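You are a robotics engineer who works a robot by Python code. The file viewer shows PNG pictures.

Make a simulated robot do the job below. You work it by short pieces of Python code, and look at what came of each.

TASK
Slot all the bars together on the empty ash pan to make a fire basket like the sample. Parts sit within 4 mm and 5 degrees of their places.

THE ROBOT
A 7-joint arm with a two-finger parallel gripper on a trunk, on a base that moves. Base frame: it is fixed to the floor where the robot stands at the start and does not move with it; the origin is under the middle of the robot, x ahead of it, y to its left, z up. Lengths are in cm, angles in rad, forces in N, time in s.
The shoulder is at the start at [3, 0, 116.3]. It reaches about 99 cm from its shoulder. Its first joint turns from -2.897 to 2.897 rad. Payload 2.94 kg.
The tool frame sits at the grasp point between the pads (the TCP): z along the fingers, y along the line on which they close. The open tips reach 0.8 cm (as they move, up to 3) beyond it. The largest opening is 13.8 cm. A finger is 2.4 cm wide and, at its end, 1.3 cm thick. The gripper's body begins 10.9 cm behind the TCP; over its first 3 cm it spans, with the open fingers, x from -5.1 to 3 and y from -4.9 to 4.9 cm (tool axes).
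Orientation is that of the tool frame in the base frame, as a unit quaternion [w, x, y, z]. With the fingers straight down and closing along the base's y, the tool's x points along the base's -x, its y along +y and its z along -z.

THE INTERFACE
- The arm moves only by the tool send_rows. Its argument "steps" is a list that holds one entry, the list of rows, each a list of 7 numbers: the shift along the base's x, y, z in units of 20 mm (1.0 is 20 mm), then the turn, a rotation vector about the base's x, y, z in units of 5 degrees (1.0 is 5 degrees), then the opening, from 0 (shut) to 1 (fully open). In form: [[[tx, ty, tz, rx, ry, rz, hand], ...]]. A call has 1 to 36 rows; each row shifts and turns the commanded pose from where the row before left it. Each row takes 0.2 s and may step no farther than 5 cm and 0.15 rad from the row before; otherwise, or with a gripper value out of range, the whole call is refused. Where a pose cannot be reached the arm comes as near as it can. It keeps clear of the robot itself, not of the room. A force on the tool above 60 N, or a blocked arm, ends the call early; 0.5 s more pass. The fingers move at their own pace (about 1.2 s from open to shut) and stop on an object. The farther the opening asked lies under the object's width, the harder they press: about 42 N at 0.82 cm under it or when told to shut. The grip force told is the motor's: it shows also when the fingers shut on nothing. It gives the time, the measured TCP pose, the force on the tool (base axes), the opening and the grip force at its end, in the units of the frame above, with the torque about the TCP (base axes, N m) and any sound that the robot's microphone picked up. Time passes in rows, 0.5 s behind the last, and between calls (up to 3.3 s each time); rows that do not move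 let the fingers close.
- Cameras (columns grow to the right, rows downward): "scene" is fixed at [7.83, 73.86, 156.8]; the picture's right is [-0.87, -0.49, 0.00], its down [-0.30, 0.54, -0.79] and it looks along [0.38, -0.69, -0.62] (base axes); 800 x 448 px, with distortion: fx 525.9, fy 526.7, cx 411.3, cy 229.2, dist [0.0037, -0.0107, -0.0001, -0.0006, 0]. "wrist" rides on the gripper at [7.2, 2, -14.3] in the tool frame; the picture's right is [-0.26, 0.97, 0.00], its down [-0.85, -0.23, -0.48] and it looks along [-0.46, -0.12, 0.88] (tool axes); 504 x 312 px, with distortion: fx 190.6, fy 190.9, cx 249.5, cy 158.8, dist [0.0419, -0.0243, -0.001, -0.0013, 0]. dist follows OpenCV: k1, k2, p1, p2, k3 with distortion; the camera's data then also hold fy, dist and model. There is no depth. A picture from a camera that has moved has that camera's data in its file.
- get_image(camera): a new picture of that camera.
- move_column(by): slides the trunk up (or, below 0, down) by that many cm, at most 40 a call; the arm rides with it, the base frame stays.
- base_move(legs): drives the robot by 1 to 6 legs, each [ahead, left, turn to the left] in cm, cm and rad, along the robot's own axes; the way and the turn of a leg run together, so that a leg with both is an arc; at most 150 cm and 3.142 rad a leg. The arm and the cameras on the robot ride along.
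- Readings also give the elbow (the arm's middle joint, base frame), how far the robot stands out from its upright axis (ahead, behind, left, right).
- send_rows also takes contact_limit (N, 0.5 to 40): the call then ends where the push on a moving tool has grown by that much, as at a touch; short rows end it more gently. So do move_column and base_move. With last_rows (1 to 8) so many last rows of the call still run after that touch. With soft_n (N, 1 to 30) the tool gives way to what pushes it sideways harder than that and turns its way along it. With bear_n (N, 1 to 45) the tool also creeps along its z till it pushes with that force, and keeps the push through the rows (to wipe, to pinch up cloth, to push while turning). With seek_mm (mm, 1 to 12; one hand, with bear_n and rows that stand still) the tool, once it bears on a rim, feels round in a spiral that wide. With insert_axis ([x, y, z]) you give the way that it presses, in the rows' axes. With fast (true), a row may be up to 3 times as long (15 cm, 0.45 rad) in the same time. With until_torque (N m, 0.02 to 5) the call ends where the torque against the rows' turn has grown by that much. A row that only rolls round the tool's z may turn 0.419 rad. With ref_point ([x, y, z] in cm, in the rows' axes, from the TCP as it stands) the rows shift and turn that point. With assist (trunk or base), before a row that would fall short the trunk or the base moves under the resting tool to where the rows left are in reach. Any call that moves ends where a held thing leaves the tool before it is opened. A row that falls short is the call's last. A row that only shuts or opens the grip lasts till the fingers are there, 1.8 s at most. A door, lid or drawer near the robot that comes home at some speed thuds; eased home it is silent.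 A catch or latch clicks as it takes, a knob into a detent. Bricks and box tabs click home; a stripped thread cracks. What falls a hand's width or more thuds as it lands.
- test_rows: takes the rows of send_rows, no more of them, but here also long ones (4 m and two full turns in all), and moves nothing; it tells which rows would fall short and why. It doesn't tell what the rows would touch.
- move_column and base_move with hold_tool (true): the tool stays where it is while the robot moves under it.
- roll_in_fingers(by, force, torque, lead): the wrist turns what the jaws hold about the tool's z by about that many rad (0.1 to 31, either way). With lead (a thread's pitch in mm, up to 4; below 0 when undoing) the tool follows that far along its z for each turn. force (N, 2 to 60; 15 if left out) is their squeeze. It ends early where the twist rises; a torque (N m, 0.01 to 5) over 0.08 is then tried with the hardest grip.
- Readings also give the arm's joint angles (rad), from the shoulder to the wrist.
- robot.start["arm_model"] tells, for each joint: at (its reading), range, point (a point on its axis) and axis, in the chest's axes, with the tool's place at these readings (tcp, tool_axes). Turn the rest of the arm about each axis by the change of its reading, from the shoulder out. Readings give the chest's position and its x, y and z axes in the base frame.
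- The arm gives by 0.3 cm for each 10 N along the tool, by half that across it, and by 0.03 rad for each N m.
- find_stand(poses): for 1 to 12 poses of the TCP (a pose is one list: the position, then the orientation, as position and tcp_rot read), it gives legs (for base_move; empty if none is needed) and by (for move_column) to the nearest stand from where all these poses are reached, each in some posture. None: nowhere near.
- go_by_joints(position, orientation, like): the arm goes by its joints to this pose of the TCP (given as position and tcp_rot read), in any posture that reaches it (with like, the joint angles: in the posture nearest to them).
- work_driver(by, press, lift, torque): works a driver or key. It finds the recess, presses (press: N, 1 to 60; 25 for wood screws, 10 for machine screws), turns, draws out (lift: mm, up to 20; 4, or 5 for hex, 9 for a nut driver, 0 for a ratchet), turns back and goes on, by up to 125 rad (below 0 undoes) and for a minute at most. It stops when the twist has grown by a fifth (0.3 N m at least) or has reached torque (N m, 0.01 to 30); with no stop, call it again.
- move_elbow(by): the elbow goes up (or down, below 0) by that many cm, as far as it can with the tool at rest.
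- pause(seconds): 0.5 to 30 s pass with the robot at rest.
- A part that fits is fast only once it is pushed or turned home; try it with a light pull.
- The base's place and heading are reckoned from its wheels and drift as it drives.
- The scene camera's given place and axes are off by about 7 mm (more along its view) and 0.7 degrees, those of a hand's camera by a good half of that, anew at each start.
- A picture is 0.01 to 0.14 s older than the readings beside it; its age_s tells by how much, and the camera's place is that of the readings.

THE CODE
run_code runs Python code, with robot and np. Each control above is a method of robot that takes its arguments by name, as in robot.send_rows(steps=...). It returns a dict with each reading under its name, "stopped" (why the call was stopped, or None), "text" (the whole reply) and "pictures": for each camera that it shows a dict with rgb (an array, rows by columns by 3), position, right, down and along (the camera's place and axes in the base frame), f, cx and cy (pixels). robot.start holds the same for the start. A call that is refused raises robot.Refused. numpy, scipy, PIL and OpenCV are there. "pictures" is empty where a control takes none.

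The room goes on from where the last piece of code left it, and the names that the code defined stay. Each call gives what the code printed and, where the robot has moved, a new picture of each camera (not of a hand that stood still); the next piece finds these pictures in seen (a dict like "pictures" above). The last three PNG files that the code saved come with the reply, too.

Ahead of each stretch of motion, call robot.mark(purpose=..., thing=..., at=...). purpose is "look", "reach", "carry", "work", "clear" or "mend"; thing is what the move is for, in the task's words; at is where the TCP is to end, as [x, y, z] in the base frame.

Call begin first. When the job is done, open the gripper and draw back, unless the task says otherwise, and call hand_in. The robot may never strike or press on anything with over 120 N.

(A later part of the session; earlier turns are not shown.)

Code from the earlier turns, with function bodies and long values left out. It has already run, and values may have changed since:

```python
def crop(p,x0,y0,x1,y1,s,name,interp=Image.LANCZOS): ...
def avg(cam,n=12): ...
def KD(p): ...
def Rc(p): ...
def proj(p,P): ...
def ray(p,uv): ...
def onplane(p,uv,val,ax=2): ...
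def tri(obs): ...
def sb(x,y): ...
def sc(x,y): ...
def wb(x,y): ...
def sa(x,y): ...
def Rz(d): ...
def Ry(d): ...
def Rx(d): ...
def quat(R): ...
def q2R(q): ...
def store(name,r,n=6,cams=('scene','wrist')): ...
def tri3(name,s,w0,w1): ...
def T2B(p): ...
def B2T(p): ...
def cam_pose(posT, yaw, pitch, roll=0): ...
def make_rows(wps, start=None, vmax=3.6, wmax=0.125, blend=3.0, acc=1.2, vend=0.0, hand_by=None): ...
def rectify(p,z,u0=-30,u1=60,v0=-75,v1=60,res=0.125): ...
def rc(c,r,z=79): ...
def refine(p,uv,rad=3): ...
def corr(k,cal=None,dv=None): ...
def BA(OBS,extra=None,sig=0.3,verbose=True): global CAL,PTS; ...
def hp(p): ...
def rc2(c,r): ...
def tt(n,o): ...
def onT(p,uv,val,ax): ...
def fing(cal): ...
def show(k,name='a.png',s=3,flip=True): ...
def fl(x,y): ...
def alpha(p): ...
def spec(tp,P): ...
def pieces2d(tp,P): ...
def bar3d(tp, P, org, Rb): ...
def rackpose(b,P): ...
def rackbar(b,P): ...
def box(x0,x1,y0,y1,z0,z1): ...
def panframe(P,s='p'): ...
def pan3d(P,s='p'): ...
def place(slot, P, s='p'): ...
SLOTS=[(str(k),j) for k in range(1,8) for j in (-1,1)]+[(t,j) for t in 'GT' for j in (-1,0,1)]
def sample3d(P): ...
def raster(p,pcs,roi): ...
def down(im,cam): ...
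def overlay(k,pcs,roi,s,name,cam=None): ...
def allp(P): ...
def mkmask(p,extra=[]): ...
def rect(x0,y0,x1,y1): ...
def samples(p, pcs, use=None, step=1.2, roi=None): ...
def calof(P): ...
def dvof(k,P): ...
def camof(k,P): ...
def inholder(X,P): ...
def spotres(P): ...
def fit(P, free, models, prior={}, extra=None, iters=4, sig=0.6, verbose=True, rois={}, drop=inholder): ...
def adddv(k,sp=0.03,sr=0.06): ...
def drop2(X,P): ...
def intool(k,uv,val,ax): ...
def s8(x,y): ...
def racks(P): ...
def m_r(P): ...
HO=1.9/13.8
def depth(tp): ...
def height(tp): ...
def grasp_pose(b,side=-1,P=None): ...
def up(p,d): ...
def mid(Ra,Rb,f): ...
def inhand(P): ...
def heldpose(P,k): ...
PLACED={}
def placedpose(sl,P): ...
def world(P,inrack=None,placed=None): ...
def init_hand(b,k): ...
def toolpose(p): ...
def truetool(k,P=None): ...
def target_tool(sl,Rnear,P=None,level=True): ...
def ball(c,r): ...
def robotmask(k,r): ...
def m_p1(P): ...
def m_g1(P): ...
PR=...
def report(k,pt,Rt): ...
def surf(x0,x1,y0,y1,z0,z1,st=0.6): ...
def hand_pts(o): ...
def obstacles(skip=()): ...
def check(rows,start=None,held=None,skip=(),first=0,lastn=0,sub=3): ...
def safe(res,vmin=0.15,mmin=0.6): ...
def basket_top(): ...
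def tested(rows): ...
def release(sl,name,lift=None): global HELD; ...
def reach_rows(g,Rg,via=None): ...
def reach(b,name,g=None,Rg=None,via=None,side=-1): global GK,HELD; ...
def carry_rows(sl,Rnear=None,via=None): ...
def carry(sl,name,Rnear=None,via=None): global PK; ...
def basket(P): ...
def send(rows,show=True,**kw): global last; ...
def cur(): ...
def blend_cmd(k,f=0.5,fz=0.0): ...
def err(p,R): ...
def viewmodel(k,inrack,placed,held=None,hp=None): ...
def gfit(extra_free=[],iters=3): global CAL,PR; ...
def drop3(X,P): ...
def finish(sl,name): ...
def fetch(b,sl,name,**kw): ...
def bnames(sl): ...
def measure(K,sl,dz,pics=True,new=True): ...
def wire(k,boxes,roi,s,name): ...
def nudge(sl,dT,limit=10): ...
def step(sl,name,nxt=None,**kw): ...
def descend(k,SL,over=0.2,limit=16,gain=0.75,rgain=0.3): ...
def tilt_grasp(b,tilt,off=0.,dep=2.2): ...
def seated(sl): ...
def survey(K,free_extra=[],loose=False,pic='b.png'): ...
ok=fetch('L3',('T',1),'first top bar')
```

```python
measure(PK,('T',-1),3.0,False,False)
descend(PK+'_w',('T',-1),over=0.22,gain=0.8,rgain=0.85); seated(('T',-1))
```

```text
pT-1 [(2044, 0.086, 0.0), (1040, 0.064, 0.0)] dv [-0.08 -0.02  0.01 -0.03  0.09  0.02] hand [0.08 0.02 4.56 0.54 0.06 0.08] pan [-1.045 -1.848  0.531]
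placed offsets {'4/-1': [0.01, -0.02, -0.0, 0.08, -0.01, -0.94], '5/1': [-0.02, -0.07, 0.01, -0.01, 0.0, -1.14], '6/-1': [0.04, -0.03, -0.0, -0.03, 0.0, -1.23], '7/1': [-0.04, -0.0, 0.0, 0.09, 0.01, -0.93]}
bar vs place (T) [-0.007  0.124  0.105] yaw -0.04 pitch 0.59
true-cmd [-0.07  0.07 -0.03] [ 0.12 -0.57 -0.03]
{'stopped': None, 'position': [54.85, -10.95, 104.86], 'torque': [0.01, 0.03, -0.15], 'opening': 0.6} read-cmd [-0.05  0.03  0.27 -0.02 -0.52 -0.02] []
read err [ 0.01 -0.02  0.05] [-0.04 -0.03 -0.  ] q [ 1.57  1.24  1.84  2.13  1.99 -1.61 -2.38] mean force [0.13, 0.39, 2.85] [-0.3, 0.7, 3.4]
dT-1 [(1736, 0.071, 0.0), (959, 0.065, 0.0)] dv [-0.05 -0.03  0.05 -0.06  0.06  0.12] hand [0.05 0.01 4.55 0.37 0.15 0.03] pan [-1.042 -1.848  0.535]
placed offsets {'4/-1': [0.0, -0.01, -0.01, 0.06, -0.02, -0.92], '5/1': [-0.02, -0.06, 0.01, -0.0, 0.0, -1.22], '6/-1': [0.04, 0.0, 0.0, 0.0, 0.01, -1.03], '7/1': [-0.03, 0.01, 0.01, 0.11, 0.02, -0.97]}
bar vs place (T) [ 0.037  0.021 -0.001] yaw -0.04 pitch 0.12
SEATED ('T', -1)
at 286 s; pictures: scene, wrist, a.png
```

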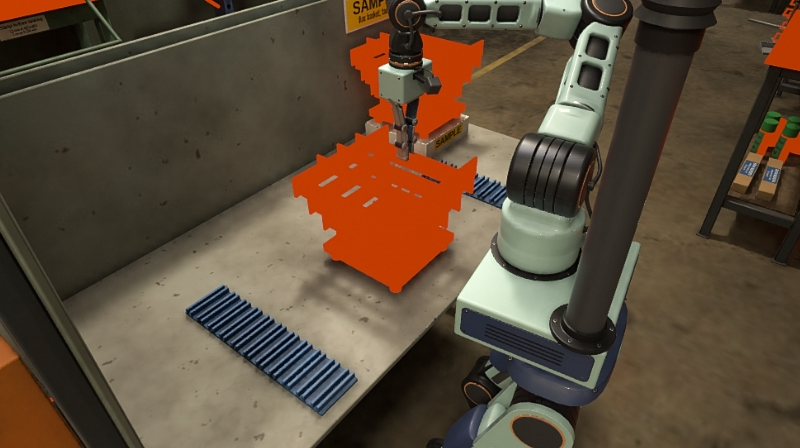

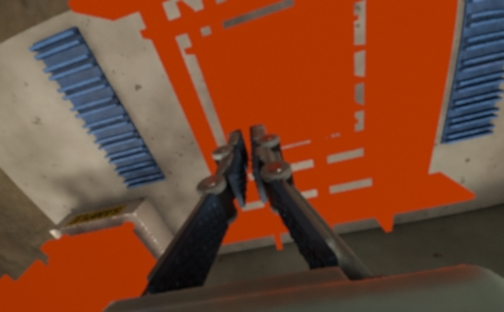

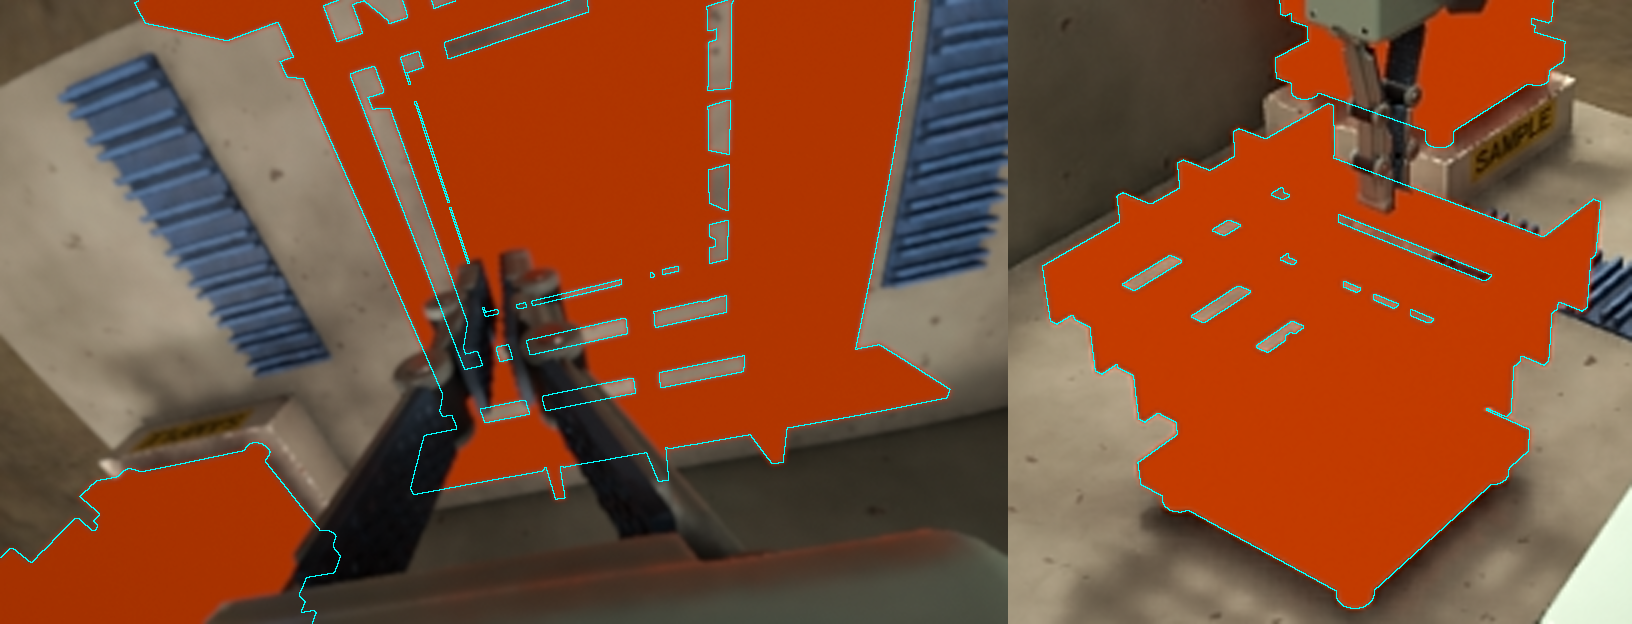

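```python
PLACED[('T',-1)]=True; HELD=None
p,R,_=cur(); end=T2B(B2T(p)+[-5,-5,15])
rows=[[0,0,0,0,0,0,HO]]+make_rows([(up(p,6.5),R,HO),(end,R,1.0)],start=(p,R,HO),blend=2.5,vmax=2.6)
print(tested(rows),[round(r[6],2) for r in rows])
if tested(rows):
    robot.mark(purpose='clear',thing='finished fire basket',at=list(map(float,end)))
    send(rows+[[0,0,0,0,0,0,1.0]])
    P=survey('end',[],True,'a.png')
    for sl in SLOTS: print(sl,np.round([P[n] for n in bnames(sl)],2))
    overlay('end_w',world(P),(0,0,504,312),3,'b.png',camof('end_w',P))
```

```text
True [0.14, 0.14, 0.14, 0.14, 0.28, 0.47, 0.67, 0.84, 0.96, 1.0]
{'stopped': None, 'position': [49.18, -15.18, 119.8], 'torque': [0.0, 0.0, 0.0], 'opening': 13.77} read-cmd [-0.   -0.02  0.21  0.21 -0.5   0.22] []
{'pu': np.float64(-1.021), 'pv': np.float64(-1.895), 'py': np.float64(0.512)}
('1', -1) [ 0.01 -0.01 -0.    0.1   0.01 -0.1 ]
('1', 1) [ 0.02 -0.01 -0.01 -0.09 -0.    0.04]
('2', -1) [ 0.01  0.01  0.   -0.11  0.02  0.01]
('2', 1) [ 0.    0.02 -0.    0.33 -0.09 -0.11]
('3', -1) [-0.01 -0.06 -0.01 -0.12 -0.02 -0.75]
('3', 1) [ 0.05 -0.03  0.02 -0.28  0.04 -1.25]
('4', -1) [-0.08  0.02  0.02  0.01  0.23 -0.86]
('4', 1) [ 0.    0.04  0.03 -0.07 -0.02 -0.01]
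('5', -1) [ 0.02 -0.08 -0.07 -0.06  0.09 -0.82]
('5', 1) [ 0.01 -0.14 -0.01  0.12 -0.1  -2.42]
('6', -1) [ 0.07 -0.01 -0.01 -0.05 -0.02 -1.37]
('6', 1) [ 0.04  0.12 -0.05 -0.08 -0.4   1.46]
('7', -1) [ 0.05  0.01 -0.15  0.12 -0.12  1.02]
('7', 1) [-0.   -0.04  0.04 -0.01  0.13 -2.63]
('G', -1) [-0.04 -0.04 -0.01 -0.17  0.03 -0.17]
('G', 0) [-0.02 -0.01  0.03 -0.26 -0.01  0.02]
('G', 1) [-0.   -0.   -0.01 -0.03 -0.02 -0.02]
('T', -1) [ 0.04  0.05 -0.01 -0.04  0.22  1.24]
('T', 0) [ 0.05  0.01 -0.04 -0.22  0.07  1.3 ]
('T', 1) [ 0.02  0.03 -0.01 -0.2   0.09  1.3 ]
at 289 s; pictures: scene, wrist, a.png, b.png
```

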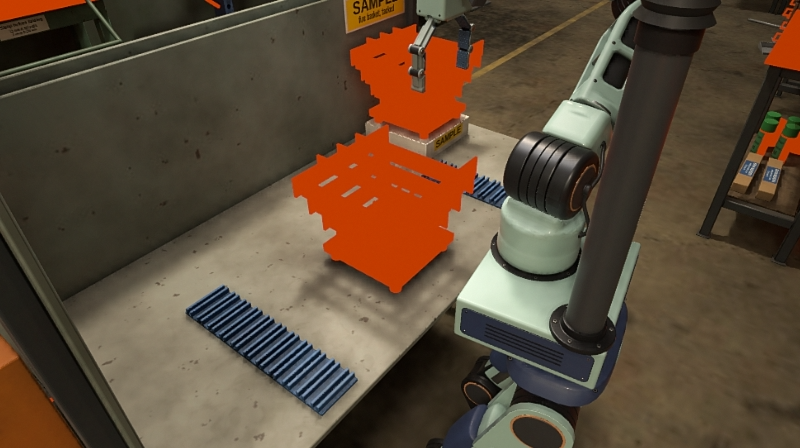

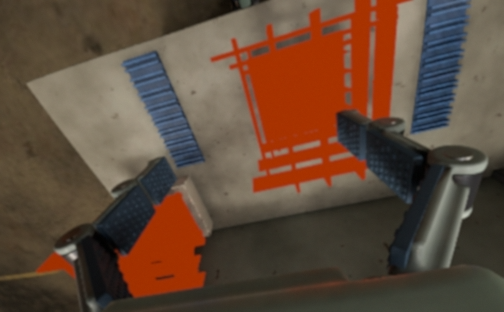

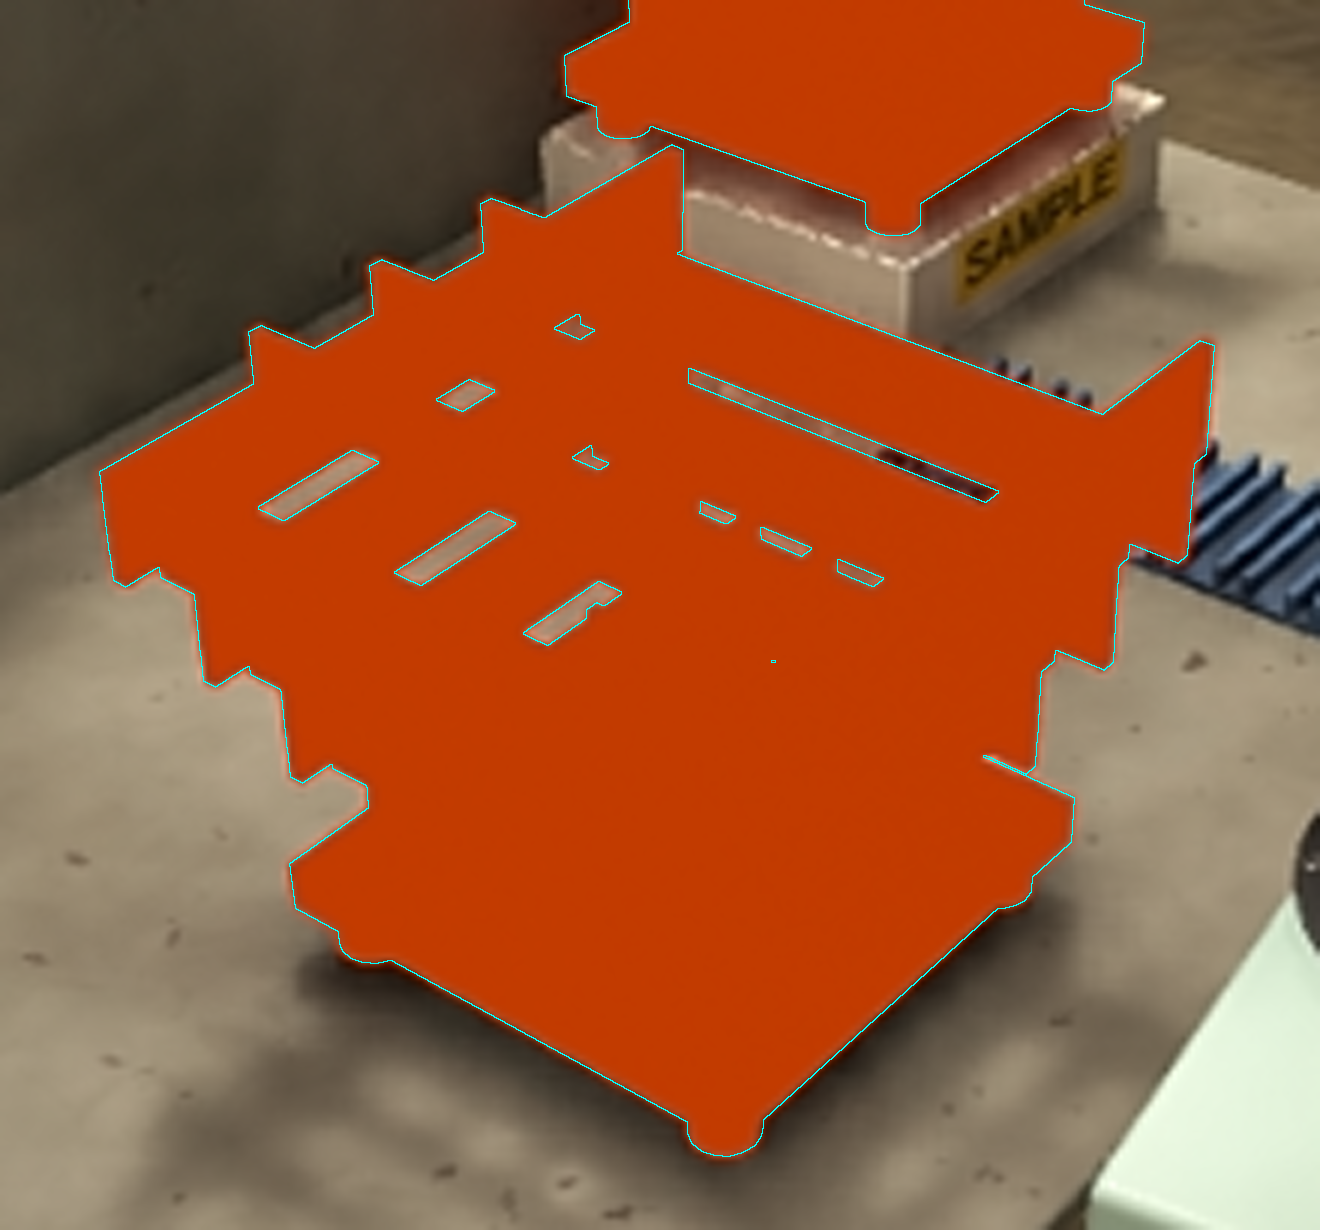

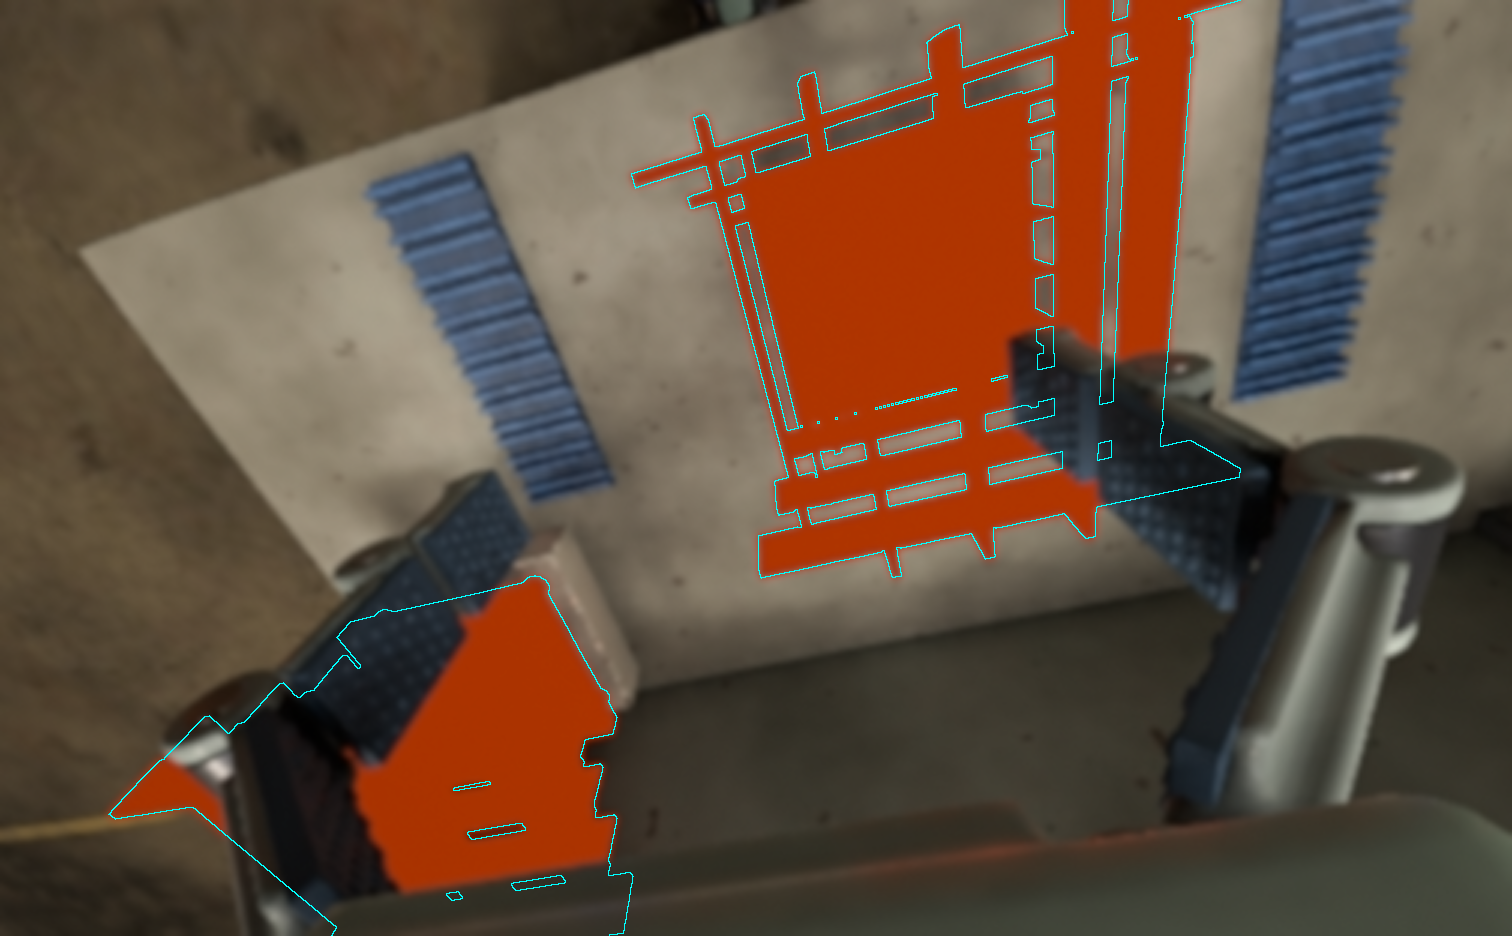

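Request:
hand_in()

```text
Handed in.
```

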